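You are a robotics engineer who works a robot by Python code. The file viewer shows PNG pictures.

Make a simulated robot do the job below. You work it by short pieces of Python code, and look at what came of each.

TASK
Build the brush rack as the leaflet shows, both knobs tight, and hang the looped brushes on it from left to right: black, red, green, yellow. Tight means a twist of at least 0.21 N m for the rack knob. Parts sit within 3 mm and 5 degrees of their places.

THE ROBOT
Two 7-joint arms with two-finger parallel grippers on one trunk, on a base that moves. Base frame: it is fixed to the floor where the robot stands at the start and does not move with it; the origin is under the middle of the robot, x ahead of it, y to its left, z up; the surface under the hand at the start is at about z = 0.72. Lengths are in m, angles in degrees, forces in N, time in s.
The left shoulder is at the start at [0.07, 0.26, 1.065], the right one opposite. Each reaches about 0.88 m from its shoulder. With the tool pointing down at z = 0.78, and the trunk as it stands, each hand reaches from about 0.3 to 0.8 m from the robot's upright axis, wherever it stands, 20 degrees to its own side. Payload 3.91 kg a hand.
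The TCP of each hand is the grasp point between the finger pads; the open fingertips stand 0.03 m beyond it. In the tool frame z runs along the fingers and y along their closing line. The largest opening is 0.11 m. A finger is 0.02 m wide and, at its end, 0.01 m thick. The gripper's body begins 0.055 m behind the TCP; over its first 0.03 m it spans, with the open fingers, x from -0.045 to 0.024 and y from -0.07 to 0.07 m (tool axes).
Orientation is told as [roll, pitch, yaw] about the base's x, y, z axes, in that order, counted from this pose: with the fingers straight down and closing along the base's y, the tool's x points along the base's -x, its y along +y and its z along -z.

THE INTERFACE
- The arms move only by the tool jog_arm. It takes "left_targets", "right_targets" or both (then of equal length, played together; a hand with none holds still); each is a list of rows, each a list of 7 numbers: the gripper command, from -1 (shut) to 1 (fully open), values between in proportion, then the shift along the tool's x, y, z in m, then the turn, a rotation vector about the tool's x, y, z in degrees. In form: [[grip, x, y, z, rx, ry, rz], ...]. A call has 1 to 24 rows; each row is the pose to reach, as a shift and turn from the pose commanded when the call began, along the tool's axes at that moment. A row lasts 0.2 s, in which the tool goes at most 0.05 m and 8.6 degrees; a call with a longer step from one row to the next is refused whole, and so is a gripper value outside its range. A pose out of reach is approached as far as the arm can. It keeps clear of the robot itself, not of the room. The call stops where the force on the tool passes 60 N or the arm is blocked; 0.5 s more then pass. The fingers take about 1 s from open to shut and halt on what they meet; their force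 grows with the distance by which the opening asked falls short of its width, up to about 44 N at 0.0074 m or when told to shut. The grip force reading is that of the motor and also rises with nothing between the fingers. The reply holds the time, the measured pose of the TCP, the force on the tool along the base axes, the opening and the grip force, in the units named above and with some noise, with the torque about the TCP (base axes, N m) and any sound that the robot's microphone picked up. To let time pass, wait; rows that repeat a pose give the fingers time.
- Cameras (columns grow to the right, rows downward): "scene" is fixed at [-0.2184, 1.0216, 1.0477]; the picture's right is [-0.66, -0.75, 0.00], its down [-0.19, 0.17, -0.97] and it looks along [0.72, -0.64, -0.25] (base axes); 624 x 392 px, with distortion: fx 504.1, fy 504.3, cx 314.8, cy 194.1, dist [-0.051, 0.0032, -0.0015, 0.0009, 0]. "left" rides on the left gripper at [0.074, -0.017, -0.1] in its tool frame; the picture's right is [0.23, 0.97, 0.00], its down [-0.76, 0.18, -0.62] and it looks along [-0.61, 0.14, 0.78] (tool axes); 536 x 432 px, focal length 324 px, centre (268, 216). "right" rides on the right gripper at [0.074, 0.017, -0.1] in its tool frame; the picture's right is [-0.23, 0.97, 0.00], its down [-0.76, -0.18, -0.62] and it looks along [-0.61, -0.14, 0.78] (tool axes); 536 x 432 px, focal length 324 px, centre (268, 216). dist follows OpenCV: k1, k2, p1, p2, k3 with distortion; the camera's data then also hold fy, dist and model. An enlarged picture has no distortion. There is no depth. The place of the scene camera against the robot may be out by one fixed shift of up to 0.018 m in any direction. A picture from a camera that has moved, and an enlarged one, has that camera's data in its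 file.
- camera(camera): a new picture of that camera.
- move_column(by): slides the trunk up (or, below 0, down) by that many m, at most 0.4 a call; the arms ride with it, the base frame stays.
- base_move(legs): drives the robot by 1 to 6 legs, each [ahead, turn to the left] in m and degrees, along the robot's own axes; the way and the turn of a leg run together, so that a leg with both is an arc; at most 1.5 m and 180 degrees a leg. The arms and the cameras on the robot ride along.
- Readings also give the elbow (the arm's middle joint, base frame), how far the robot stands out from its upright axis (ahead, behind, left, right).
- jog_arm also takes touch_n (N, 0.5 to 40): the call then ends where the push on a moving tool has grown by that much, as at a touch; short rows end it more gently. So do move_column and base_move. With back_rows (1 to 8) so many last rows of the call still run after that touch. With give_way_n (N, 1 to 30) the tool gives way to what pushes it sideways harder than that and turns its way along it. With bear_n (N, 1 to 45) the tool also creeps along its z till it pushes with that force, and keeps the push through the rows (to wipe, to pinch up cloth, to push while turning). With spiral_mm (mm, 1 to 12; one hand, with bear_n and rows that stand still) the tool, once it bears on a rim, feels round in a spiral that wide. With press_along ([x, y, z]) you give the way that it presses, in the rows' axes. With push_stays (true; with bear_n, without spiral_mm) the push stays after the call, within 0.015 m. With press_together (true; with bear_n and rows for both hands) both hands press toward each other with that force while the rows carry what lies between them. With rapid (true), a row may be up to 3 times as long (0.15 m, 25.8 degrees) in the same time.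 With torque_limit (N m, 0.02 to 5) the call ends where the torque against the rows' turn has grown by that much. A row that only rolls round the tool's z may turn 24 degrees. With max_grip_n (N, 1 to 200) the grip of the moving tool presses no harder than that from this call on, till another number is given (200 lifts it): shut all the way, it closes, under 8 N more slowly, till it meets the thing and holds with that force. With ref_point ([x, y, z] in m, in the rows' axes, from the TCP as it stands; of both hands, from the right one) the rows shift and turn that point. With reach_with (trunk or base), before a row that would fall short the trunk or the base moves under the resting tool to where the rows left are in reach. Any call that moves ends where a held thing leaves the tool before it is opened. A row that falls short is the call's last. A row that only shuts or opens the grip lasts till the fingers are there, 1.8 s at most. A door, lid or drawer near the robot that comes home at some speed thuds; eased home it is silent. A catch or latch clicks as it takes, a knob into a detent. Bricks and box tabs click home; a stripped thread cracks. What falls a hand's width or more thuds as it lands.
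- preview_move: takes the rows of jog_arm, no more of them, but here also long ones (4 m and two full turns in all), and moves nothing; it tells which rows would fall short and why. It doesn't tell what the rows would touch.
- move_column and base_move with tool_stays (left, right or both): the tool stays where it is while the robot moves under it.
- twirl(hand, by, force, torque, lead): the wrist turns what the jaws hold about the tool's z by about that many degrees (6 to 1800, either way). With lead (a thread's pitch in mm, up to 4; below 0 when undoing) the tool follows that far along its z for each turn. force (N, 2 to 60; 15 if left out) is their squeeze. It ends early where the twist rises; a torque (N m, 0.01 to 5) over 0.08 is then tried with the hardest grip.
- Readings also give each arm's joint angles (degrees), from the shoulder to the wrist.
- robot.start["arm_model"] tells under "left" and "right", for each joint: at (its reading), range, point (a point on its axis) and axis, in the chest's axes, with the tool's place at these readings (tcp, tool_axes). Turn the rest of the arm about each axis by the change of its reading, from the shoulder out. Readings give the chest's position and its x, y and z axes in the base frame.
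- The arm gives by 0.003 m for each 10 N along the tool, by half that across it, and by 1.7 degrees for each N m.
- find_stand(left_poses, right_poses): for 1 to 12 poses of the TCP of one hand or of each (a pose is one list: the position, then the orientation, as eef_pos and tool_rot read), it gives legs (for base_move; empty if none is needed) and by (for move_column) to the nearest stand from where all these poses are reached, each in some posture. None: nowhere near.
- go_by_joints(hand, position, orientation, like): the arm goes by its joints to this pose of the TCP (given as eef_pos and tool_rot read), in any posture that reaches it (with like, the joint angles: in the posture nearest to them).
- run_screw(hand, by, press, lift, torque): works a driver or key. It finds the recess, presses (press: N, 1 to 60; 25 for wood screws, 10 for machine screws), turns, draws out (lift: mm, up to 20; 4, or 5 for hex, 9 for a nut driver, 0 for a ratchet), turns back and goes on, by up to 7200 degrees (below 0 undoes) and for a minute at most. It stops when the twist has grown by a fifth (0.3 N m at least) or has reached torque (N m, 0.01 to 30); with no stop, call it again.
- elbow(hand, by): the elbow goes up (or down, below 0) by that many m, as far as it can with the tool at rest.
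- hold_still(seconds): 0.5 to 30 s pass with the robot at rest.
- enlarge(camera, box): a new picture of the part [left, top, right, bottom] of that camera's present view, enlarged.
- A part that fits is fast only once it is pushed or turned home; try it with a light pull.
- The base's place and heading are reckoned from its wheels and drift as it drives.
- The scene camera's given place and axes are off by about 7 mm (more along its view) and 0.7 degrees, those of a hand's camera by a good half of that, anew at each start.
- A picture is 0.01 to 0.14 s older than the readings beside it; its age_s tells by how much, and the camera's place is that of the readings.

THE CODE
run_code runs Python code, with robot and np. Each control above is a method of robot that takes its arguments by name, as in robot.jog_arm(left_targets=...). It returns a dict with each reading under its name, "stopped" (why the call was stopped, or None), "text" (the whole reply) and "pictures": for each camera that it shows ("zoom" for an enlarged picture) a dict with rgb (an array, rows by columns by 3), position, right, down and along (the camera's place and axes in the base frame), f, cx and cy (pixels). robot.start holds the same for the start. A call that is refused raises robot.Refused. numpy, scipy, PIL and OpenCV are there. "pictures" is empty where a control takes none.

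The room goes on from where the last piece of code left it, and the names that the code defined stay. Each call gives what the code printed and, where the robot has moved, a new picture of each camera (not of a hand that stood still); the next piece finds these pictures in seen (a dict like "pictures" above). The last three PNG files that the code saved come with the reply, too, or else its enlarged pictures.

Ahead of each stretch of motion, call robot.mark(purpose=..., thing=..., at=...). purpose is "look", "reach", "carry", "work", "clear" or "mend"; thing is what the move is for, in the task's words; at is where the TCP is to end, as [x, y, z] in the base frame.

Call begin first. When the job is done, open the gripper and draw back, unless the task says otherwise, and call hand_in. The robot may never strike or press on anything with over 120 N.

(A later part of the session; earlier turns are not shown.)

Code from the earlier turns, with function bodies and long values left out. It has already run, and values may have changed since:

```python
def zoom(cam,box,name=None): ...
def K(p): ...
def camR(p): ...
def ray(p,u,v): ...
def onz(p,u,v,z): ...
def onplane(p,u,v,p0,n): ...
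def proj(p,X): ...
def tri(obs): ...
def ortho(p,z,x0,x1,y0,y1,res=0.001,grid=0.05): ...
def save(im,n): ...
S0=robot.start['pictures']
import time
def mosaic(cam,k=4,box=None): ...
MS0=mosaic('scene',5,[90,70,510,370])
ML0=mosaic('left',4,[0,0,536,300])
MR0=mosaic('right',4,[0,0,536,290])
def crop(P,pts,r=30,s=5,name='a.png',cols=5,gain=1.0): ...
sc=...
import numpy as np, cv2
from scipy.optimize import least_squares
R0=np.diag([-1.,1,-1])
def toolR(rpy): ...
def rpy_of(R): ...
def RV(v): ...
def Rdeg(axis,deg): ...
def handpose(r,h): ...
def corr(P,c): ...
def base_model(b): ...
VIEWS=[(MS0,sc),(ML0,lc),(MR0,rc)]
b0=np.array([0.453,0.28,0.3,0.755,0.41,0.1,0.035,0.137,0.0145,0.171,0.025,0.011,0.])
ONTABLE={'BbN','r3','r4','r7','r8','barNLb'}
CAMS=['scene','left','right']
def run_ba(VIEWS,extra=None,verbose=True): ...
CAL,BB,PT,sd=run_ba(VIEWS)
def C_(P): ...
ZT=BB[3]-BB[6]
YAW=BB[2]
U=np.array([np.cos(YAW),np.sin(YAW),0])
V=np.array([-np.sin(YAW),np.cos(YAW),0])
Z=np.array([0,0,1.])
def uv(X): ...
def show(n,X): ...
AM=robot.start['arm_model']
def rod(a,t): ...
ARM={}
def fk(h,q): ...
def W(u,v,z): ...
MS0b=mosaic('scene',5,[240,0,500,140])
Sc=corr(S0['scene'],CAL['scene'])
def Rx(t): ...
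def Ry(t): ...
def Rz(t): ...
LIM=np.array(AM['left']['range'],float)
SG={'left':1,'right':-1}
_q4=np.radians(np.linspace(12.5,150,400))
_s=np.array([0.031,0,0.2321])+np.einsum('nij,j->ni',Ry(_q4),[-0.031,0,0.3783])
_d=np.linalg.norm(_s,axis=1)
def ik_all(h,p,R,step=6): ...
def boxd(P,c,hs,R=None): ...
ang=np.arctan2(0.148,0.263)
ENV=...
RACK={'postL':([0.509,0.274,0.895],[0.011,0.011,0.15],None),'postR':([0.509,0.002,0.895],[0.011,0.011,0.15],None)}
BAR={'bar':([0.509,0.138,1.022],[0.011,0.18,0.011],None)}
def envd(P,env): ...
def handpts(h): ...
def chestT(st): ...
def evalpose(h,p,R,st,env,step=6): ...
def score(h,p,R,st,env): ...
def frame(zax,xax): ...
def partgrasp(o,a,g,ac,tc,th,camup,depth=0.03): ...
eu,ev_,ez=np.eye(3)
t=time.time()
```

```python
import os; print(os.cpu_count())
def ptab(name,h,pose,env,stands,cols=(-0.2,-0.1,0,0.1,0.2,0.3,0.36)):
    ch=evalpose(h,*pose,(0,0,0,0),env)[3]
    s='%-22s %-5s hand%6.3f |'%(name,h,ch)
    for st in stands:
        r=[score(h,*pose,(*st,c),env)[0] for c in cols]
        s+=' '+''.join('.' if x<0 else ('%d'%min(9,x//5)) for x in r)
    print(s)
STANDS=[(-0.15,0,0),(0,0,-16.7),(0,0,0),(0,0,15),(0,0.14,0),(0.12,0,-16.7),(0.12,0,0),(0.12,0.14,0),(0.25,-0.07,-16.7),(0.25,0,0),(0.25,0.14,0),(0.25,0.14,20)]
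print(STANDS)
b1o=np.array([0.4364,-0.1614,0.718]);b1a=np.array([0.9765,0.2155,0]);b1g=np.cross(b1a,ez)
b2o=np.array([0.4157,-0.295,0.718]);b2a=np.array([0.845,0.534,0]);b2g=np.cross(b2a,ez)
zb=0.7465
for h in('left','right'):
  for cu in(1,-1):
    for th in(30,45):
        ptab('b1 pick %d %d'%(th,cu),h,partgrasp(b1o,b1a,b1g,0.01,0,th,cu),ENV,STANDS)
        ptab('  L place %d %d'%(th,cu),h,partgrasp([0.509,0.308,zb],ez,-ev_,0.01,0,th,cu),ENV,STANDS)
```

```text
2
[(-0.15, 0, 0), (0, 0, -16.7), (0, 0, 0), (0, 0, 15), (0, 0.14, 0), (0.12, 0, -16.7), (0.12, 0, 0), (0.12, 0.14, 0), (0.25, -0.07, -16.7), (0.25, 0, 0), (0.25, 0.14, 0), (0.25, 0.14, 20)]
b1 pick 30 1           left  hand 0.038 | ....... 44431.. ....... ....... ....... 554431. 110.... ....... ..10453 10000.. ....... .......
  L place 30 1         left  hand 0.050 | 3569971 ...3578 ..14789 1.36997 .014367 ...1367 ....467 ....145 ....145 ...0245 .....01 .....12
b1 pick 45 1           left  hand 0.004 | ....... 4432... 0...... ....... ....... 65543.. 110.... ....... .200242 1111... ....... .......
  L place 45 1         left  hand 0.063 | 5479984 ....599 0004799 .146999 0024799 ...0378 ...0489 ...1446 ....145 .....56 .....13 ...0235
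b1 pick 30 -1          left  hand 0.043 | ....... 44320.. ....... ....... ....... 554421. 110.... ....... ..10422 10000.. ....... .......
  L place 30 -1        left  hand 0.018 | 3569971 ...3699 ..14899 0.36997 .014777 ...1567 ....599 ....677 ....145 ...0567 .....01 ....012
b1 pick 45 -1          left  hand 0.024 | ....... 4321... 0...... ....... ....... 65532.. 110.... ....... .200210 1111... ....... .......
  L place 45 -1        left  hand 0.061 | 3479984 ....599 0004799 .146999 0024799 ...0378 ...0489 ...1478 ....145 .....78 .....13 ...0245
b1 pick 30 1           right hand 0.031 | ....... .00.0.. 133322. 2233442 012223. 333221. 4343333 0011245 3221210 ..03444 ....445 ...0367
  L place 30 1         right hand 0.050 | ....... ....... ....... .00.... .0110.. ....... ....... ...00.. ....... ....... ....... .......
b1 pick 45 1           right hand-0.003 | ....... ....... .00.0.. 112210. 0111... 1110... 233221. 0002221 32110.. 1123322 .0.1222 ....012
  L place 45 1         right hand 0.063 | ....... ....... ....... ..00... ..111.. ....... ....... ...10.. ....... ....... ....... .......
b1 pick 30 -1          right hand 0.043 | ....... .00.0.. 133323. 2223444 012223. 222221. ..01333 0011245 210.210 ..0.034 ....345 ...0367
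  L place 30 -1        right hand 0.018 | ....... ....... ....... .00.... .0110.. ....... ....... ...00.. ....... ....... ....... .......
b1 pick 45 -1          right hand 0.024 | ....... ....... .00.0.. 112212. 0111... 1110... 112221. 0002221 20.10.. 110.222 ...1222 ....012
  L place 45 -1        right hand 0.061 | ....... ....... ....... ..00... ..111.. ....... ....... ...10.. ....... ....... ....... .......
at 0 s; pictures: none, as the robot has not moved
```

```python
print(STANDS)
Ao=np.array([0.386,0.139,0.723]);Bo=np.array([0.865,0.203,0.723])
for th in(0,30,50):
  for cu in(1,):
    ptab('B pick %d %d'%(th,cu),'left',partgrasp(Bo,ev_,eu,0.13,-0.005,th,cu),ENV,STANDS)
    ptab('A pick %d %d'%(th,cu),'left',partgrasp(Ao,ev_,eu,0.13,-0.005,th,cu),ENV,STANDS)
    ptab('A pick %d %d'%(th,cu),'right',partgrasp(Ao,ev_,eu,0.13,-0.005,th,cu),ENV,STANDS)
    ptab(' postL %d %d'%(th,cu),'left',partgrasp([0.509,0.274,zb],ez,-ev_,0.13,-0.005,th,cu),ENV,STANDS)
for h in('left','right'):
  for th in(45,55):
    for cu in(1,-1):
      ptab(' postR rev %d %d'%(th,cu),h,partgrasp([0.509,0.002,zb],ez,ev_,0.19,0,th,cu),ENV,STANDS)
def down(p,yaw,tilt=0,tdir=0):
    R=Rz(np.radians(yaw))@R0
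    if tilt: d=np.radians(tdir); R=Rdeg([np.sin(d),-np.cos(d),0],tilt)@R
    return np.array(p,float),R
E2={**ENV,**RACK};E3={**E2,**BAR}
for h in('left','right'):
    for y in(90,-90): ptab('braceR top %d'%y,h,down([0.509,-0.032,0.80],y),ENV,STANDS)
    for y in(90,-90): ptab('panel pick %d'%y,h,down([0.481,0.547,0.75],y),ENV,STANDS)
    for x in(1,-1):
        for z in(0.81,1.06): ptab('panel %d %.2f'%(x,z),h,(np.array([0.485,0.138,z]),frame(eu,x*ev_)),E2,STANDS)
```

```text
[(-0.15, 0, 0), (0, 0, -16.7), (0, 0, 0), (0, 0, 15), (0, 0.14, 0), (0.12, 0, -16.7), (0.12, 0, 0), (0.12, 0.14, 0), (0.25, -0.07, -16.7), (0.25, 0, 0), (0.25, 0.14, 0), (0.25, 0.14, 20)]
B pick 0 1             left  hand 0.044 | ....... ....... ....... ....... ....... 2334... 12..... 12..... 454565. 23446.. 24345.. ..00...
A pick 0 1             left  hand 0.058 | 3234664 ....589 1..4568 3134466 ..24467 ....279 ...0378 ...1368 .....69 .....68 ....333 ....267
A pick 0 1             right hand 0.058 | ....... ....... ....... ....... 00000.. ....... ....... 0...00. ....... ....... ....... ....010
 postL 0 1             left  hand 0.101 | 3445573 ...0245 ..00246 00.2356 ...2033 ....145 ....134 ....022 ....124 ....034 ....... .......
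B pick 30 1            left  hand 0.044 | ....... ....... ....... ....... ....... 2120... ....... 12..... 55475.. 45563.. 55675.. 3330...
A pick 30 1            left  hand 0.041 | 356685. 00.4799 ..15899 5567885 11.5899 ...1599 ....599 ...1599 ....399 ...0489 ....366 ...0489
A pick 30 1            right hand 0.041 | ....... ....... ....... ....... ....... ....... ....... ....... ....... ....... ....... .......
 postL 30 1            left  hand 0.157 | 4556899 ....036 ...1367 ..13699 0.0.434 ....024 .....24 .....11 .....13 .....02 ....... ......0
B pick 50 1            left  hand 0.009 | ....... ....... ....... ....... ....... 22..... ....... 2...... 6365... 5664... 67971.. 553....
A pick 50 1            left  hand 0.009 | 67787.. 1.36996 3358994 567895. ..46997 ..13799 .0.5899 ..03799 .0.0898 ...3699 ...1599 ....699
A pick 50 1            right hand 0.009 | ....... ....... ....... ....... ....... ....... ....... ....... ....... ....... ....... .......
 postL 50 1            left  hand 0.185 | 4446899 0...146 ....368 4223689 2...479 ......4 ....035 ....145 ......3 ......2 ......1 .....33
 postR rev 45 1        left  hand 0.098 | ....... 01011.. ..00... ....... ....... 3322002 1321110 010.... 4.11300 5654210 22100.. .......
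 postR rev 45 -1       left  hand 0.050 | ....... 01011.. ..00... ....... ....... 3555444 1333210 010.... 4.11344 5655433 22100.. .......
 postR rev 55 1        left  hand 0.136 | ....... 1121222 .110... ....... ....... 2332200 3322012 100.... 4.00.20 5654321 22100.. .......
 postR rev 55 -1       left  hand 0.072 | ....... 1122232 .110... ....... ....... 3445544 3344322 100.... 4.00.44 5654443 221000. .......
 postR rev 45 1        right hand 0.098 | ....... ....... ..00... 01100.. ..0.... .00.... 132111. 1022232 10..... 5654210 43320.1 20.010.
 postR rev 45 -1       right hand 0.050 | ....... ....... ..00... 01100.. ..0.... .00.... 133321. 1032332 10..... 5654433 4433434 20.0143
 postR rev 55 1        right hand 0.136 | ....... ....... .110... 1121221 .0001.. 00..... 3322012 1200123 10..... 5554321 23..10. .0..0..
 postR rev 55 -1       right hand 0.072 | ....... ....... .110... 1122321 .0001.. 00..... 3333322 1343433 10..... 5554343 33..243 .0..0.2
braceR top 90          left  hand 0.098 | ..00... 4444455 2332210 ....... ....... 4204355 3322333 ....... ...0.46 3...123 ....... .......
braceR top -90         left  hand 0.098 | ..00... 4444455 2332220 ....... ....... 4204355 3322333 ....... ...0.46 3...123 ....... .......
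panel pick 90          left  hand 0.085 | 0224... 6664474 454546. 33336.. 2225576 3354368 5553477 ...2557 2234268 ...3257 ...1437 0000557
panel pick -90         left  hand 0.085 | 0224... 6665884 454566. 33346.. 2225676 3456799 5554797 ...2589 3457398 ...4799 ...1489 0000578
panel 1 0.81           left  hand 0.027 | 45665.. ...4651 ..3663. .1354.. ...00.. ...000. ..02220 ....... ...2100 ....... ....... .......
panel 1 1.06           left  hand 0.108 | 4444576 ......5 .....25 0.1.245 .....00 ......0 ......2 ....... ......2 ....... ....... .......
panel -1 0.81          left  hand 0.027 | 45665.. ...4651 ..3663. .1354.. ...00.. ...000. ..02220 ....... ...2100 ....... ....... .......
panel -1 1.06          left  hand 0.112 | 4434576 ......5 .....25 0...245 .....00 ......0 ......2 ....... ......2 ....... ....... .......
braceR top 90          right hand 0.098 | .111... 00000.. 4444433 2234556 4344466 2211121 5443444 ...3356 1....00 100.234 .....46 ....047
braceR top -90         right hand 0.098 | .111... 00000.. 4444432 2234556 4344466 2211121 5443444 ...3356 1....00 100.234 .....46 ....047
panel pick 90          right hand 0.085 | ....... ....... ....... ....... ....... ....... ....... ....... ....... ....... ....... .......
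panel pick -90         right hand 0.085 | ....... ....... ....... ....... ....... ....... ....... ....... ....... ....... ....... .......
panel 1 0.81           right hand 0.027 | 2210... ....... ...0... ....0.. ...00.. ....... ....... ....... ....... ....... ....... .......
panel 1 1.06           right hand 0.112 | 1222100 ....... .....00 ....... .....01 ....... ....... ......0 ....... ....... ....... .......
panel -1 0.81          right hand 0.027 | 2210... ....... ...0... ....0.. ...00.. ....... ....... ....... ....... ....... ....... .......
panel -1 1.06          right hand 0.108 | 1222100 ....... .....00 ....... .....01 ....... ....... ......0 ....... ....... ....... .......
at 0 s; pictures: none, as the robot has not moved
```

```python
print(STANDS)
for y in(0,180): ptab('bar pick %d'%y,'right',down([0.615,-0.366,0.745],y),ENV,STANDS)
for y in(-90,90): ptab('bar place %d'%y,'right',down([0.509,0.138,1.045],y),E2,STANDS)
for y in(0,90,180,-90):
    ptab('k1 pick %d'%y,'left',down([0.575,0.535,0.755],y),E3,STANDS)
for h in('left','right'):
  for y in(0,90,180,-90):
    ptab('k2 pick %d'%y,h,down([0.895,-0.005,0.755],y),E3,STANDS)
  for v in(0.274,0.002):
    for y in(0,90,180,-90): ptab('knob v%.2f %d'%(v,y),h,down([0.509,v,1.08],y),E3,STANDS)
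for u in(0.614,0.766):
  for th in(0,30):
    for cu in(1,-1):
      ptab('brush %.2f %d %d'%(u,th,cu),'left',partgrasp([u,0.30,0.731],-ev_,-eu,0,-0.006,th,cu),E3,STANDS)
for v in(0.232,0.044):
  for th in(0,30):
    for cu in(1,-1):
      ptab('hang %.2f %d %d'%(v,th,cu),'left',partgrasp([0.475,v,0.96],ez,-ev_,0,-0.006,th,cu),E3,STANDS)
```

```text
[(-0.15, 0, 0), (0, 0, -16.7), (0, 0, 0), (0, 0, 15), (0, 0.14, 0), (0.12, 0, -16.7), (0.12, 0, 0), (0.12, 0.14, 0), (0.25, -0.07, -16.7), (0.25, 0, 0), (0.25, 0.14, 0), (0.25, 0.14, 20)]
bar pick 0             right hand 0.012 | ....... .223... 33346.. 223456. 22342.. 333554. 1225576 232566. 0013567 10.3688 4343688 3145499
bar pick 180           right hand 0.019 | ....... .222... 33345.. 544455. 23342.. 333553. 1225574 444566. 2323567 10.3688 4343688 3145499
bar place -90          right hand 0.095 | ....... ....... ....... 0133333 1233333 ....... 0000000 0344333 ....... 0110... 03.1... 0.0...0
bar place 90           right hand 0.095 | ....... ....... ....... 0133333 0233333 ....... 0000000 0344333 ....... 0110... 03.1... 0.0...0
k1 pick 0              left  hand 0.069 | ....... 354463. 12345.. .124... 223454. 3467896 2424674 1233577 1448798 3243799 001.589 2114577
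k1 pick 90             left  hand 0.073 | ....... 444353. 33345.. .124... 323454. 3454476 2434474 1233567 1224356 3243468 001.557 2114557
k1 pick 180            left  hand 0.069 | ....... 454463. 33345.. .124... 323454. 3467896 2434674 1233577 1448798 3243799 001.589 2114577
k1 pick -90            left  hand 0.073 | ....... 454463. 33345.. .124... 323454. 3467896 2434674 1233577 1448798 3243799 001.589 2114577
k2 pick 0              left  hand 0.007 | ....... ....... ....... ....... ....... ....... ....... ....... ...33.. ....... ....... .......
k2 pick 90             left  hand 0.014 | ....... ....... ....... ....... ....... ....... ....... ....... ...44.. ....... ....... .......
k2 pick 180            left  hand-0.024 | ....... ....... ....... ....... ....... ....... ....... ....... ...44.. ....... ....... .......
k2 pick -90            left  hand 0.014 | ....... ....... ....... ....... ....... ....... ....... ....... ...44.. ....... ....... .......
knob v0.27 0           left  hand 0.089 | ...1333 0211012 .012223 ..34344 0210.00 .0....0 ..0.... .012..1 ....... ....... ..0.... .01.11.
knob v0.27 90          left  hand 0.089 | ...1333 0222333 .012323 ..34444 0234344 .0....0 ..0.0.. .122..3 ....... ....... ..0.... .21.11.
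knob v0.27 180         left  hand 0.089 | ...1333 0222333 .012323 ..34444 0234344 .0....0 ..0.0.. .122..3 ....... ....... ..0.... .21.11.
knob v0.27 -90         left  hand 0.089 | ...1333 0222333 .012323 ..34444 .234344 .0....0 ..0.0.. .122..3 ....... ....... ..0.... .21.11.
knob v0.00 0           left  hand 0.089 | ....011 0002221 0101100 ....00. ....... .12...3 1123332 0000000 ....... .20.... 110.... .......
knob v0.00 90          left  hand 0.089 | ....001 0244434 0133333 ....00. ....... .12...3 1244332 0000000 ..0.... .21.... 1110... .......
knob v0.00 180         left  hand 0.089 | ....011 0244434 0133333 ....00. ....... .12...3 1244332 0000000 ..0.... .21.... 1110... .......
knob v0.00 -90         left  hand 0.089 | ....011 0244434 0133333 ....00. ....... .12...3 1244332 0000000 ..0.... .21.... 1110... .......
k2 pick 0              right hand 0.007 | ....... ....... ....... ....... ....... ....... ....... ....... ....... ....... ..121.. 0.1334.
k2 pick 90             right hand 0.014 | ....... ....... ....... ....... ....... ....... ....... ....... ....... ....... ..121.. 0.1334.
k2 pick 180            right hand-0.024 | ....... ....... ....... ....... ....... ....... ....... ....... ....... ....... ..121.. 0.1334.
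k2 pick -90            right hand 0.014 | ....... ....... ....... ....... ....... ....... ....... ....... ....... ....... ..121.. 0.1334.
knob v0.27 0           right hand 0.089 | ....... ....... ....... ....... ....... ....... ....... 0000000 ....... ....... 110.... .032211
knob v0.27 90          right hand 0.089 | ....... ....... ....... ....... ....... ....... ....... 0000000 ....... ....... 1110... .032211
knob v0.27 180         right hand 0.089 | ....... ....... ....... ....... ....... ....... ....... 0000000 ....... ....... 1110... .032211
knob v0.27 -90         right hand 0.089 | ....... ....... ....... ....... ....... ....... ....... 0000000 ....... ....... 1110... .032211
knob v0.00 0           right hand 0.089 | .....01 ....... 0101100 0012221 0110.00 111100. 1123332 .012..1 11..... .20.... ..0.... 0......
knob v0.00 90          right hand 0.089 | .....01 ....... 0133333 0234433 .134344 1111100 1244332 .123..3 1100... .22.... ..0.... 0......
knob v0.00 180         right hand 0.089 | .....01 ....... 0133333 0234433 0134344 1111100 1244332 .123..3 1110... .22.... ..0.... 0......
knob v0.00 -90         right hand 0.089 | .....01 ....... 0133333 0234433 0134344 1111100 1244332 .123..3 1100... .22.... ..0.... 0......
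brush 0.61 0 1         left  hand 0.023 | ....... ....0.. ....... ..0.... ...00.. ..13443 ..01210 .123321 ..0.555 .0..465 .0.3367 0134443
brush 0.61 0 -1        left  hand 0.023 | ....... ....0.. ....... ..0.... ...00.. ..13443 ..01210 .123321 ..0.566 .0..465 .0.3367 0134443
brush 0.61 30 1        left  hand 0.015 | ....... ....... ....1.. ..11... ...0... ...0233 ..0110. ...0... ....034 ...0023 ..11122 .......
brush 0.61 30 -1       left  hand 0.023 | ....... ....... ....1.. ..11... ...0... ...0233 ..0110. ...0... ....034 ...0023 ..11122 .......
brush 0.77 0 1         left  hand 0.069 | ....... ....... ....... ....... ....... ..1463. ..131.. 02341.. ..04555 0014554 3344564 23221..
brush 0.77 0 -1        left  hand 0.069 | ....... ....... ....... ....... ....... ..1463. ..131.. 02341.. ..04588 0014564 3344564 23222..
brush 0.77 30 1        left  hand 0.030 | ....... ....... ....... ....... ....... ....01. ...00.. ....... ....022 .....31 ....00. .......
brush 0.77 30 -1       left  hand 0.030 | ....... ....... ....... ....... ....... ....01. ...00.. ....... ....024 .....31 ....01. .......
hang 0.23 0 1          left  hand 0.101 | 2.21245 .....13 ...0.23 ..0.034 ....202 .....02 ....002 ....... .....12 ....002 ....... .......
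hang 0.23 0 -1         left  hand 0.101 | 2.34787 ....157 ...0.77 ..0.487 ....454 ....045 ....156 ....... .....12 ....134 ....... .......
hang 0.23 30 1         left  hand 0.083 | 3234589 .....11 0...032 ..01235 .0.0.23 .....0. .....0. ....... ......1 .....0. ....... .......
hang 0.23 30 -1        left  hand 0.083 | 0.24589 ......4 0...035 ..01257 .0.0.24 .....0. .....03 ....... ......1 .....0. ....... .......
hang 0.04 0 1          left  hand 0.101 | 2222222 ....100 ....2.1 ....000 .....0. ....... ....... ....... ....... ....... ....... .......
hang 0.04 0 -1         left  hand 0.101 | 2222322 ....133 ....232 ....000 .....0. ....... ....... ....... ....... ....... ....... .......
hang 0.04 30 1         left  hand 0.083 | 3433577 .....01 1.0.023 2101343 1...022 ....... ....... 0.....0 ....... ....... ....... .......
hang 0.04 30 -1        left  hand 0.083 | 1233577 .....02 1.0.023 2101343 1...022 ....... ....... 0.....0 ....... ....... ....... .......
at 0 s; pictures: none, as the robot has not moved
```

```python
PS=-np.degrees(YAW)
def line(s,psi=None): return (s*np.cos(YAW),-s*np.sin(YAW),PS if psi is None else psi)
ST=[line(s) for s in(-0.12,-0.06,0,0.05,0.1,0.15,0.2,0.25,0.3)]
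cols=(0,0.05,0.1,0.15,0.2,0.25,0.3,0.35)
print(' '*39,'   '.join('%6.2f'%s for s in(-0.12,-0.06,0,0.05,0.1,0.15,0.2,0.25,0.3)))
P_=lambda n,h,pose,env: ptab(n,h,pose,env,ST,cols)
for th in (25,35):
    P_('b1 pick %d'%th,'left',partgrasp(b1o,b1a,b1g,0.01,0,th,1),ENV)
    P_('L place %d'%th,'left',partgrasp([0.509,0.308,zb],ez,-ev_,0.01,0,th,1),ENV)
for cu in(1,-1):
  for th in(0,-20): P_('b2 pick %d %d'%(th,cu),'right',partgrasp(b2o,b2a,b2g,0.012,-0.005,th,cu),ENV)
P_('braceR top','left',down([0.509,-0.032,0.80],90),ENV)
for cu in(1,-1):
  for th in(45,52):
    P_('A pick %d %d'%(th,cu),'left',partgrasp(Ao,ev_,eu,0.15,-0.002,th,cu),ENV)
    P_('postR rev %d %d'%(th,cu),'left',partgrasp([0.509,0.002,zb],ez,ev_,0.15,0,th,cu),ENV)
for cu in(1,-1):
  for th in(0,20,40):
    P_('B pick %d %d'%(th,cu),'left',partgrasp(Bo,ev_,eu,0.12,-0.005,th,cu),ENV)
    P_('postL %d %d'%(th,cu),'left',partgrasp([0.509,0.274,zb],ez,-ev_,0.12,-0.005,th,cu),ENV)
P_('panel pick','left',down([0.481,0.547,0.75],-90),E2)
for z in(0.81,0.93,1.06): P_('panel %.2f'%z,'left',(np.array([0.485,0.138,z]),frame(eu,ev_)),E2)
for th in(0,20,35):
  for cu in (1,-1):
    P_('bar pick %d %d'%(th,cu),'right',partgrasp([0.615,-0.366,0.723],-eu,ev_,0,-0.006,th,cu),ENV)
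    P_('bar place %d %d'%(th,cu),'right',partgrasp([0.509,0.138,1.022],-ev_,eu,0,-0.006,th,cu),E2)
```

```text
-0.12    -0.06     0.00     0.05     0.10     0.15     0.20     0.25     0.30
b1 pick 25             left  hand 0.048 | 00...... 22100... 443321.. 4444321. 55544420 55555442 33445443 3.334554 ...33354
L place 25             left  hand 0.047 | 34677887 12356788 01345677 .1.45667 .0.35567 .0.23557 .0.23456 .0.01345 ..001234
b1 pick 35             left  hand 0.026 | ........ 210..... 43320... 554431.. 5554431. 45555431 13455543 .2234553 ...12254
L place 35             left  hand 0.055 | 34578999 1.457999 .1.46779 .0.35678 ..135577 ..034466 ...03355 ...12345 ....1234
b2 pick 0 1            right hand 0.085 | 344543.. 44455630 44445665 32454567 .1335567 ..224567 .0.33567 ..0.2457 ...02469
b2 pick -20 1          right hand 0.076 | 5767874. 66778885 34778898 .4468999 1.346899 .0.35799 ..0.4689 ...13578 ...13477
b2 pick 0 -1           right hand 0.085 | 344543.. 44455640 44445665 32454567 .1335567 ..224567 .0.33567 ..0.2468 ...13579
b2 pick -20 -1         right hand 0.076 | 5767874. 66778885 34778898 .4468999 1.346899 .0.35799 ..0.4689 ...13579 ...13479
braceR top             left  hand 0.098 | 4444432. 33444553 44444555 44444556 23444456 0..44455 .01.3345 ..0.0345 ...0.246
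A pick 45 1            left  hand 0.026 | 58999984 56799997 24689998 22558999 .1138999 .3328999 .3015899 .1068999 12009899
postR rev 45 1         left  hand 0.071 | ........ 0000.... 01110... 10012220 10000122 22100002 13220000 ....2000 ..0..100
A pick 52 1            left  hand 0.006 | 7899996. 57899984 45799996 25469997 32269998 34579998 34177998 22056998 41088897
postR rev 52 1         left  hand 0.098 | ........ 0000..0. 2222232. 00001223 21100012 22210001 ..102000 01..3200 ...01.10
A pick 45 -1           left  hand 0.032 | 55555554 55555556 24333456 22333345 .1022345 .2202235 .0002345 ..001246 00001235
postR rev 45 -1        left  hand 0.030 | ........ 0000.... 01110... 33333320 43443434 54344444 13454444 ....4444 ..0..155
A pick 52 -1           left  hand 0.029 | 6555566. 55555564 45333555 23134456 32023356 22222356 00012346 .0012355 01012355
postR rev 52 -1        left  hand 0.045 | ........ 0000..0. 2223232. 34334343 34444443 24555354 ..103534 01..3254 ...01.35
B pick 0 1             left  hand 0.044 | ........ ........ ........ ........ 343..... 44453... 444564.. 5456675. 54556674
postL 0 1              left  hand 0.093 | .0123456 0.023355 .0.12355 ..002345 ..0.2355 ..0.3445 ..012345 ....1234 ....0124
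B pick 20 1            left  hand 0.044 | ........ ........ ........ ........ 21...... 4332.... 44554... 456665.. 4567774.
postL 20 1             left  hand 0.131 | 10024567 .0002356 ..000245 ...0.235 ...0.235 ...0.234 ...0.224 .....123 .....012
B pick 40 1            left  hand 0.035 | ........ ........ ........ ........ ........ 22...... 544..... 66651... 57875...
postL 40 1             left  hand 0.163 | 1.245689 .01.3568 ...0.357 ....1.46 ....0.45 .....035 ......34 ......04 ......12
B pick 0 -1            left  hand 0.044 | ........ ........ ........ ........ 343..... 44453... 444464.. 5454475. 54555674
postL 0 -1             left  hand 0.046 | .2568787 0.357887 .0.46777 ..125677 ..1.4556 ..0.3446 ..012345 ....1234 ....0124
B pick 20 -1           left  hand 0.044 | ........ ........ ........ ........ 21...... 2332.... 33344... 333345.. 3334354.
postL 20 -1            left  hand 0.099 | 11346799 .0124689 ..011578 ...0.467 ...0.455 ...0.244 ...0.224 .....123 .....012
B pick 40 -1           left  hand 0.035 | ........ ........ ........ ........ ........ 22...... 334..... 23351... 23345...
postL 40 -1            left  hand 0.157 | 1.345689 .01.3568 ...0.357 ....1.46 ....0.46 .....035 ......34 ......04 ......12
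panel pick             left  hand 0.085 | 5456662. 55467860 67578985 78769997 67897998 67793998 56788899 46785899 35761899
panel 0.81             left  hand 0.027 | 46666530 .1656641 ..456652 ..356553 ..344442 .0.22211 .1.32110 ..12210. ..2210.0
panel 0.93             left  hand 0.108 | 0.446666 .0.34665 ..0.4565 ...10466 ...0.344 ...0.322 ...0.221 ...0.221 ....2211
panel 1.06             left  hand 0.108 | 001.3466 ....1.16 .......4 .......3 .......3 ......0. ......1. .......1 .......2
bar pick 0 1           right hand 0.013 | ........ ........ 2330.... 34444... 4445542. 44445553 23455565 12245567 .0124557
bar place 0 1          right hand 0.017 | ........ ........ ........ ........ ........ ........ ........ ........ ........
bar pick 0 -1          right hand 0.020 | ........ ........ 2320.... 34443... 4445542. 44445552 34455565 24355567 .4235557
bar place 0 -1         right hand 0.017 | ........ ........ ........ ........ ........ ........ ........ ........ ........
bar pick 20 1          right hand 0.048 | ........ 6542.... 566753.. 5577864. 55678874 34567897 22467899 .0256899 00146899
bar place 20 1         right hand-0.017 | ........ ........ ........ ........ ........ ........ ........ ........ ........
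bar pick 20 -1         right hand 0.048 | ........ 6532.... 566752.. 5577863. 55678873 55567897 34567899 .0266899 00346899
bar place 20 -1        right hand 0.005 | ........ ........ ........ ........ ........ ........ ........ ........ ........
bar pick 35 1          right hand 0.049 | 543..... 88863... 7899860. 7799996. 57899996 35689998 23568999 0.356899 .0.35799
bar place 35 1         right hand-0.046 | ........ ........ ........ ........ ........ ........ ........ ........ ........
bar pick 35 -1         right hand 0.065 | 543..... 88863... 7899860. 7799996. 57899996 35689998 23568999 0.356899 .0.35799
bar place 35 -1        right hand-0.046 | ........ ........ ........ ........ ........ ........ ........ ........ ........
at 0 s; pictures: none, as the robot has not moved
```

```python
def nominal_mount(h):
    sg=SG[h]; pos=np.array([0.074,-0.017*sg,-0.1]); al=np.array([-0.6075,0.1415*sg,0.7818]); al/=np.linalg.norm(al)
    rt=np.cross(al,[0,0,1.]); rt/=np.linalg.norm(rt)
    if rt[1]<0: rt=-rt
    return pos,np.c_[rt,np.cross(al,rt),al]
for h in('left','right'): print(nominal_mount(h))
def intool(P,c=None):
    h=P['cam']; pos,Rm=nominal_mount(h); Q=dict(P); Q['position']=pos; Q['right'],Q['down'],Q['along']=Rm.T
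    return corr(Q,CAL[h] if c is None else c)
def planeview(Q,o,e1,e2,r1,r2,res=1e-4,gain=1.6):
    a=np.arange(r1[0],r1[1],res);b=np.arange(r2[0],r2[1],res);A,B=np.meshgrid(a,b)
    X=np.array(o)+A[...,None]*np.array(e1)+B[...,None]*np.array(e2); w=proj(Q,X).astype(np.float32)
    im=cv2.remap(Q['rgb'],w[...,0],w[...,1],cv2.INTER_CUBIC); return (255*(im/255.)**(1/gain)).astype(np.uint8)
ims=[]
for P in(ML0,MR0):
    Q=intool(P,np.zeros(6))
    for y in(-0.055,0.055):
        im=planeview(Q,[0,y,0],[1,0,0],[0,0,1],(-0.016,0.016),(-0.03,0.038),1e-4,2).copy()
        cv2.rectangle(im,(60,-5),(260,600),(0,255,0),1); ims.append(im)
save(np.hstack(ims),'a.png')
```

```text
(array([ 0.074, -0.017, -0.1  ]), array([[ 0.2268, -0.7613, -0.6074],
       [ 0.9739,  0.1773,  0.1415],
       [-0.    , -0.6237,  0.7817]]))
(array([ 0.074,  0.017, -0.1  ]), array([[-0.2268, -0.7613, -0.6074],
       [ 0.9739, -0.1773, -0.1415],
       [ 0.    , -0.6237,  0.7817]]))
at 0 s; pictures: a.png
```

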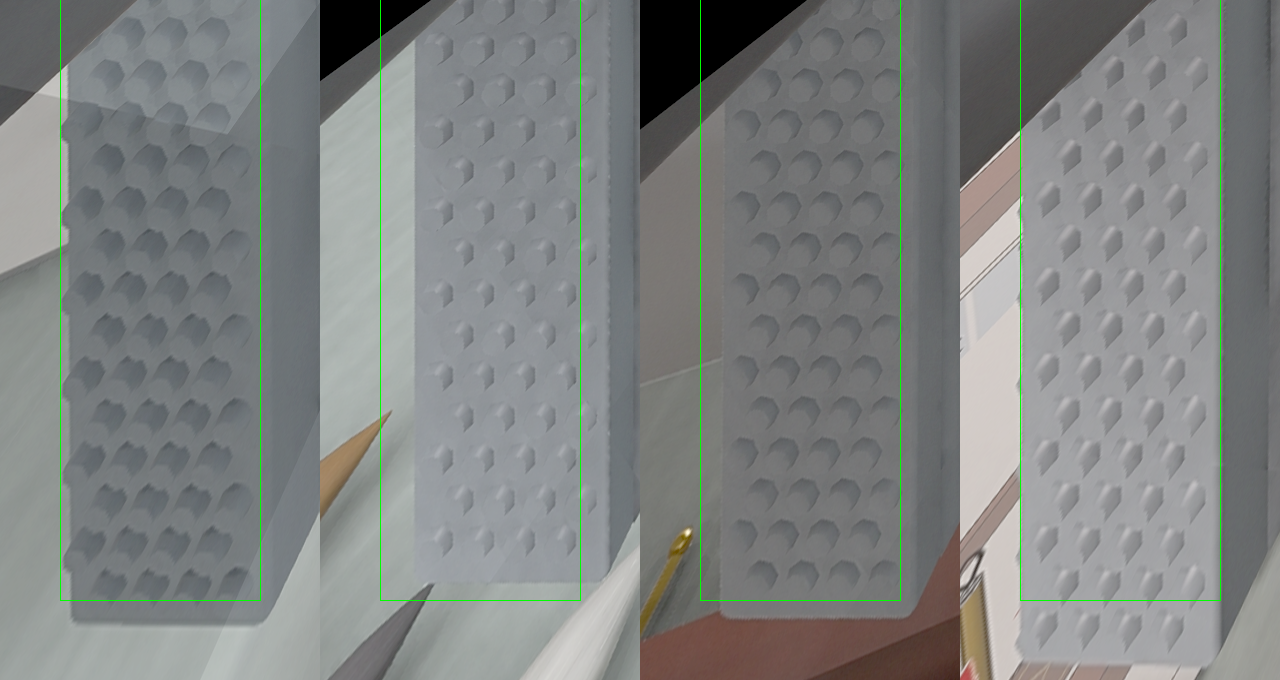

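```python
def padrect(P,y,c=np.zeros(6),res=5e-5):
    return planeview(intool(P,c),[0,y,0],[1,0,0],[0,0,1],(-0.016,0.016),(0.015,0.04),res,2).copy()
ims=[padrect(P,y) for P in(ML0,MR0) for y in(-0.055,0.055)]
for im in ims:
    for k in range(0,640,40): cv2.line(im,(k,0),(k,6),(0,255,0),1); cv2.putText(im,str(k),(k-8,18),0,0.3,(0,255,0),1)
    for k in range(0,500,40): cv2.line(im,(0,k),(6,k),(0,255,0),1); cv2.putText(im,str(k),(8,k+3),0,0.3,(0,255,0),1)
save(np.vstack([np.hstack(ims[:2]),np.hstack(ims[2:])]),'a.png')
```

```text
at 0 s; pictures: a.png
```

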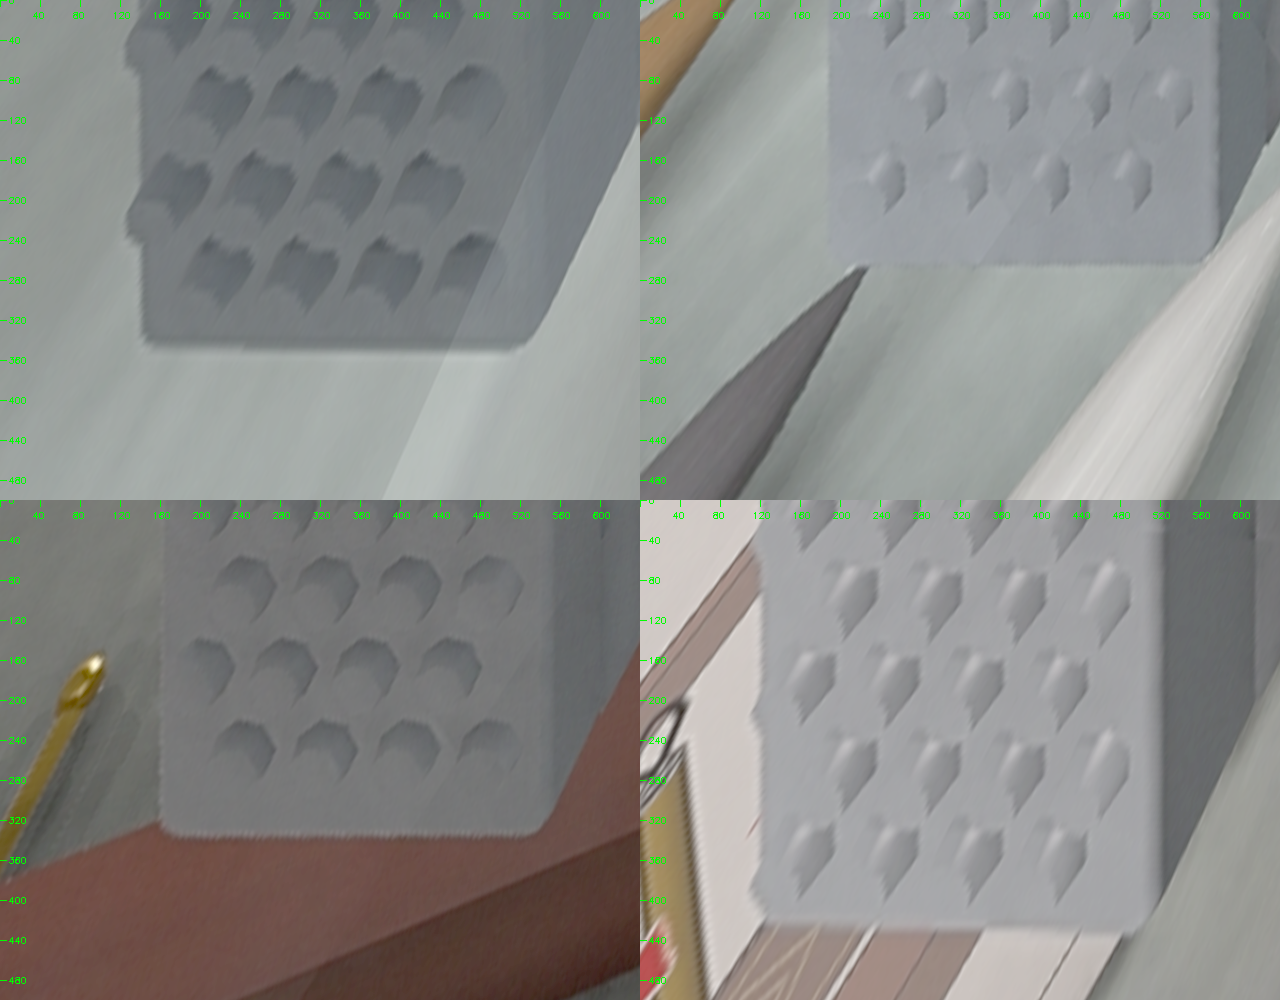

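```python
FING=[]  # (P, pixel, side, gap, kind)
def addf(P,side,gap,kind,x,z,c=np.zeros(6)):
    w=proj(intool(P,c),np.array([x,side*gap/2,z])); Q={k:v for k,v in P.items() if k!='rgb'}; FING.append((Q,w,side,gap,kind))
def r5(px,py): return -0.016+px*5e-5,0.015+py*5e-5
for P,side,far,near,tip,ex in[(ML0,-1,[(141,130),(142,300)],[(530,100)],[(200,349),(480,350)],[('far',-0.00915,-0.013)]),
  (ML0,1,[(188,100),(188,220)],[(577,40),(577,200)],[(240,264),(520,263)],[('far',-0.0065,-0.022),('near',0.0128,-0.022)]),
  (MR0,-1,[(162,80),(161,300)],[(552,80),(551,280)],[(220,337),(500,335)],[('far',-0.0075,-0.017)]),
  (MR0,1,[(122,130),(121,320)],[(523,80),(522,340)],[(180,428),(470,431)],[('far',-0.0099,-0.002),('near',0.01005,-0.025)])]:
    for k,L_ in(('far',far),('near',near),('tip',tip)):
        for p in L_: addf(P,side,0.11,k,*r5(*p))
    for k,x,z in ex: addf(P,side,0.11,k,x,z)
def fing_res(C,fp):
    w,dl,dz=0.0098+fp[0],0.0005+fp[1],fp[2]; r=[]
    for P,px,side,gap,k in FING:
        X=onplane(intool(P,C[P['cam']]),*px,[0,side*(gap/2+dl),0],[0,1,0])
        r.append({'far':X[0]+w,'near':X[0]-w,'tip':X[2]-0.03-dz}[k]/0.00015)
    return np.r_[r,fp[0]/0.0003,fp[1]/0.0005,fp[2]/0.0004]
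def run_ba(verbose=True):
    bm=base_model(b0); cnt={}
    for P,o in VIEWS:
        for k in o:
            if k not in bm: cnt.setdefault(k,[]).append((P,*o[k]))
    names=[k for k in cnt if len(cnt[k])>1]
    X0=np.array([PT[k] if k in PT else tri(cnt[k])[0] for k in names])
    ne=max(P.get('ep',0) for P,o in VIEWS); hv=[i for i,(P,o) in enumerate(VIEWS) if P['cam']!='scene']
    n0=34;n1=n0+3*ne;n2=n1+6*len(hv)
    x0=np.r_[np.concatenate([CAL[c] for c in CAMS]),BB,np.zeros(3+3*ne+6*len(hv)),X0.ravel()]
    def unpack(x):
        C={c:x[6*i:6*i+6] for i,c in enumerate(CAMS)}; b=x[18:31]; pts=base_model(b); pts.update(zip(names,x[n2:].reshape(-1,3)))
        return C,b,pts,x[31:34],np.vstack([np.zeros(3),x[n0:n1].reshape(-1,3)]),dict(zip(hv,x[n1:n2].reshape(-1,6)))
    def res(x,rep=False):
        C,b,pts,fp,D,nz=unpack(x); r=[]
        for vi,(P,o) in enumerate(VIEWS):
            Q=P
            if vi in nz: Q=drift(corr(P,nz[vi]),D[P.get('ep',0)])
            Q=corr(Q,C[P['cam']]); ks=[k for k in o if k in pts]
            e=proj(Q,np.array([pts[k] for k in ks]))-np.array([o[k] for k in ks]); r.append(e.ravel()/0.8)
            if rep: print(vi,P['cam'],'rms',np.sqrt((e**2).mean()).round(2),[(k,ee.round(1)) for k,ee in zip(ks,e) if np.abs(ee).max()>2.2],(np.round(nz[vi]*1000,1) if vi in nz else ''))
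        r.append(C['scene']/np.r_[[0.012]*3,[0.008]*3])
        for h in('left','right'): r.append(C[h]/np.r_[[0.0025]*3,[0.005]*3])
        r.append(np.array([(pts[k][2]-(b[3]-b[6]))/0.0004 for k in names if k in ONTABLE]))
        r.append(fing_res(C,fp)); r.append((D[1:]/[0.01,0.01,0.02]).ravel())
        for v in nz.values(): r.append(v/np.r_[[POSN]*3,[ROTN]*3])
        if ZPRIOR: r.append([(b[3]-b[6]-ZPRIOR)/0.0003])
        return np.concatenate(r)
    s=least_squares(res,x0,loss='soft_l1',f_scale=2.0,x_scale=0.001,max_nfev=25)
    if verbose: res(s.x,True)
    sd=np.sqrt(np.diag(np.linalg.inv(s.jac.T@s.jac)))
    return (*unpack(s.x),sd)
def drift(P,d):
    Q=dict(P); R=Rz(d[2]); Q['position']=R@np.array(P['position'])+[d[0],d[1],0]
    for k in('right','down','along'): Q[k]=R@np.array(P[k])
    return Q
POSN,ROTN,ZPRIOR=0.0003,0.001,None
del sc['gL'],sc['kL'],sc['rpNL']
def refit():
    global CAL,BB,PT,FP,DR,NZ,ZT
    t=time.time(); CAL,BB,PT,FP,DR,NZ,sd=run_ba(); ZT=BB[3]-BB[6]
    for i,c in enumerate(CAL): print(c,CAL[c][:3]*1000,np.degrees(CAL[c][3:]),'sd',(sd[6*i:6*i+6]*1000).round(1))
    print('base',BB,np.degrees(BB[2]),'table',ZT);print(sd[18:31]); print('fp',FP,'drift',DR[1:],time.time()-t)
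refit(); print(fing_res(CAL,FP).round(1))
```

```text
0 scene rms 0.86 [('yL', array([-4.4, -0.8])), ('rL', array([-3.5, -1. ]))] 
1 left rms 0.52 [] [-0.   0.   0.1 -0.7  0.3  1.1]
2 right rms 0.54 [] [-0.  -0.  -0.1  0.3  0.2 -1.2]
scene [8.6793 1.4093 6.0214] [-0.1339  0.3492  0.2666] sd [1.2 1.5 2.4 1.  1.3 1. ]
left [-1.8414  1.0146  1.1098] [-0.1969  0.1815 -0.0674] sd [0.3 0.4 1.1 1.8 1.7 0.7]
right [ 1.5495  3.7331 -2.401 ] [ 0.2776 -0.1931  0.1469] sd [0.3 0.4 1.1 1.8 1.7 0.7]
base [0.4487 0.2763 0.2909 0.752  0.4098 0.0995 0.0337 0.1351 0.0145 0.1691 0.0247 0.0108 0.0001] 16.66537774364858 table 0.7182720313482421
[0.0008 0.0004 0.0011 0.0015 0.0008 0.0003 0.0002 0.0003 0.0001 0.0003 0.0001 0.0001 0.0001]
fp [ 0.     -0.0003  0.0001] drift [] 11.434472560882568
[ 0.6  0.4 -2.3  0.4  0.1  1.2 -0.5 -0.5  0.1  0.1 -0.4 -0.   0.3 -0.  -1.  -0.9 -0.3 -0.3 -0.3 -0.7  0.5  0.2  0.2  1.6  1.7  1.   0.1 -0.6 -0.5
  0.  -0.6  0.2]
at 0 s; pictures: none, as the robot has not moved
```

```python
S=C_(MS0);L=C_(ML0);Rr=C_(MR0); YAW=BB[2]
U=np.array([np.cos(YAW),np.sin(YAW),0]);V=np.array([-np.sin(YAW),np.cos(YAW),0])
for u0 in(0.36,0.38,0.40):
    print(u0,[np.round(uv(onplane(S,*p,u0*U,U)),3) for p in[(1975,690),(2003,665),(1915,1480),(1945,1470)]],np.round(onplane(S,2003,665,u0*U,U),3))
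for p in([1.25,0.3],[1.4,0.0],[0.3,1.2],[0.3,1.4],[0.0,1.6],[-0.8,0.8],[-1.2,0.3],[0.3,-1.0],[0.3,-1.2],[0.8,-0.8],[0.9,-0.9]):
    for h in('left','right'):
        r=robot.find_stand(**{h+'_poses':[[*p,0.85,0,0,0]]}); print(p,h,r['text'].replace('\n',' '))
```

```text
0.36 [array([ 0.36 , -0.284,  0.675]), array([ 0.36 , -0.348,  0.673]), array([ 0.36 , -0.304,  0.194]), array([ 0.36 , -0.385,  0.155])] [ 0.445 -0.23   0.673]
0.38 [array([ 0.38 , -0.378,  0.649]), array([ 0.38 , -0.446,  0.647]), array([ 0.38 , -0.399,  0.133]), array([ 0.38 , -0.486,  0.091])] [ 0.492 -0.319  0.647]
0.4 [array([ 0.4  , -0.472,  0.622]), array([ 0.4  , -0.545,  0.62 ]), array([ 0.4  , -0.494,  0.073]), array([ 0.4  , -0.587,  0.028])] [ 0.539 -0.407  0.62 ]
[1.25, 0.3] left legs: None by: None
[1.25, 0.3] right legs: None by: None
[1.4, 0.0] left legs: None by: None
[1.4, 0.0] right legs: None by: None
[0.3, 1.2] left legs: [[0.0, -90.0], [-0.45, 0.0], [0.0, 90.0]] by: 0.0
[0.3, 1.2] right legs: [[0.0, -81.9], [-1.0607, 0.0], [0.0, 81.9]] by: 0.0
[0.3, 1.4] left legs: [[0.0, -78.7], [-0.7649, 0.0], [0.0, 78.7]] by: 0.0
[0.3, 1.4] right legs: [[0.0, -82.9], [-1.2093, 0.0], [0.0, 97.9]] by: 0.0
[0.0, 1.6] left legs: [[0.0, -79.7], [-0.8385, 0.0], [0.0, 79.7]] by: 0.0
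[0.0, 1.6] right legs: [[0.0, -78.7], [-1.1473, 0.0], [0.0, 138.7]] by: 0.0
[-0.8, 0.8] left legs: [[0.0, -38.7], [-0.4802, 0.0], [0.0, 38.7]] by: 0.0
[-0.8, 0.8] right legs: [[0.0, -69.4], [-0.6408, 0.0], [0.0, 9.4]] by: 0.0
[-1.2, 0.3] left legs: [[0.0, 5.7], [-0.7537, 0.0], [0.0, -5.7]] by: 0.0
[-1.2, 0.3] right legs: [[0.0, -36.9], [-0.75, 0.0], [0.0, 6.9]] by: 0.0
[0.3, -1.0] left legs: [[0.0, 68.2], [-0.4039, 0.0], [0.0, -158.2]] by: 0.0
[0.3, -1.0] right legs: [[0.0, -71.6], [0.2372, 0.0], [0.0, 71.6]] by: 0.0
[0.3, -1.2] left legs: None by: None
[0.3, -1.2] right legs: None by: None
[0.8, -0.8] left legs: [[0.0, -76.0], [0.3092, 0.0], [0.0, -14.0]] by: 0.0
[0.8, -0.8] right legs: [[0.0, -56.3], [0.2704, 0.0], [0.0, 86.3]] by: 0.0
[0.9, -0.9] left legs: None by: None
[0.9, -0.9] right legs: None by: None
at 0 s; pictures: scene
```

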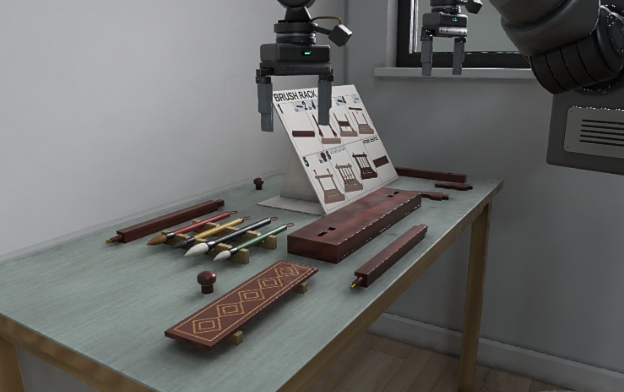

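```python
robot.mark(purpose='reach',thing='brace',at=[0.47,-0.03,0.745])
r=robot.base_move(legs=[[0.145,0]]); print(r['text'])
EP=1
ML1a=mosaic('left',4,[0,0,536,300]); MR1a=mosaic('right',4,[0,0,536,290]); ML1a['ep']=MR1a['ep']=1; r1a=r
r=robot.move_column(by=0.2); print(r['text']); LAST=r
ML1=mosaic('left',4,[0,0,536,300]); MR1=mosaic('right',4,[0,0,536,290]); ML1['ep']=MR1['ep']=1
for n,P in(('l1a',ML1a),('r1a',MR1a),('l1',ML1),('r1',MR1)): save(P['rgb'],n+'.png')
```

```text
clock: 1.7
left_eef_pos: [0.5585, 0.4792, 0.9726]
left_tool_rot: [0.0, 0.1, 0.2]
left_contact_force: [0.1, 0.0, -1.2]
left_wrist_torque: [-0.03, 0.02, -0.01]
left_finger_gap: 0.11
left_grasp_force: 0.0
left_joint angles: [-19.4, 130.5, 17.1, 113.9, -66.3, 31.1, 133.8]
left_elbow: [0.3234, 0.5437, 1.2923]
right_eef_pos: [0.6025, 0.0108, 1.0487]
right_tool_rot: [0.0, 0.2, 0.2]
right_contact_force: [0.2, -0.3, -0.7]
right_wrist_torque: [-0.01, 0.03, 0.02]
right_finger_gap: 0.1103
right_grasp_force: 0.1
right_joint angles: [139.1, -2.6, -112.4, 92.7, -61.9, 47.8, -172.4]
right_elbow: [0.4682, -0.2138, 1.3419]
trunk travel left (down, up): [-0.575, 0.365]
robot x, y, heading: [0.145, -0.0018, 0.1]
stands out: [0.506, 0.284, 0.626, 0.323]
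chest position: [0.1447, -0.0006, 1.064]
chest axes: [[1.0, 0.0031, -0.0018], [-0.0031, 1.0, -0.0004], [0.0018, 0.0004, 1.0]]
clock: 4.7
left_eef_pos: [0.5565, 0.4804, 1.1713]
left_tool_rot: [0.0, 0.0, 0.2]
left_contact_force: [0.2, -0.5, 0.2]
left_wrist_torque: [-0.01, 0.02, 0.0]
left_finger_gap: 0.11
left_grasp_force: 0.1
left_joint angles: [-19.3, 130.4, 17.2, 113.9, -66.4, 31.2, 133.7]
left_elbow: [0.3231, 0.5439, 1.4916]
right_eef_pos: [0.6006, 0.0105, 1.2467]
right_tool_rot: [0.0, 0.1, 0.2]
right_contact_force: [-0.6, -0.2, -0.4]
right_wrist_torque: [-0.01, 0.02, 0.01]
right_finger_gap: 0.1103
right_grasp_force: 0.0
right_joint angles: [139.2, -2.7, -112.6, 92.6, -61.7, 47.9, -172.5]
right_elbow: [0.4687, -0.216, 1.5401]
trunk travel left (down, up): [-0.775, 0.165]
robot x, y, heading: [0.1448, -0.0018, 0.1]
stands out: [0.505, 0.284, 0.626, 0.323]
chest position: [0.1446, -0.0003, 1.2632]
chest axes: [[1.0, 0.0032, -0.0005], [-0.0032, 1.0, -0.0004], [0.0005, 0.0004, 1.0]]
at 5 s; pictures: scene, right, left
```

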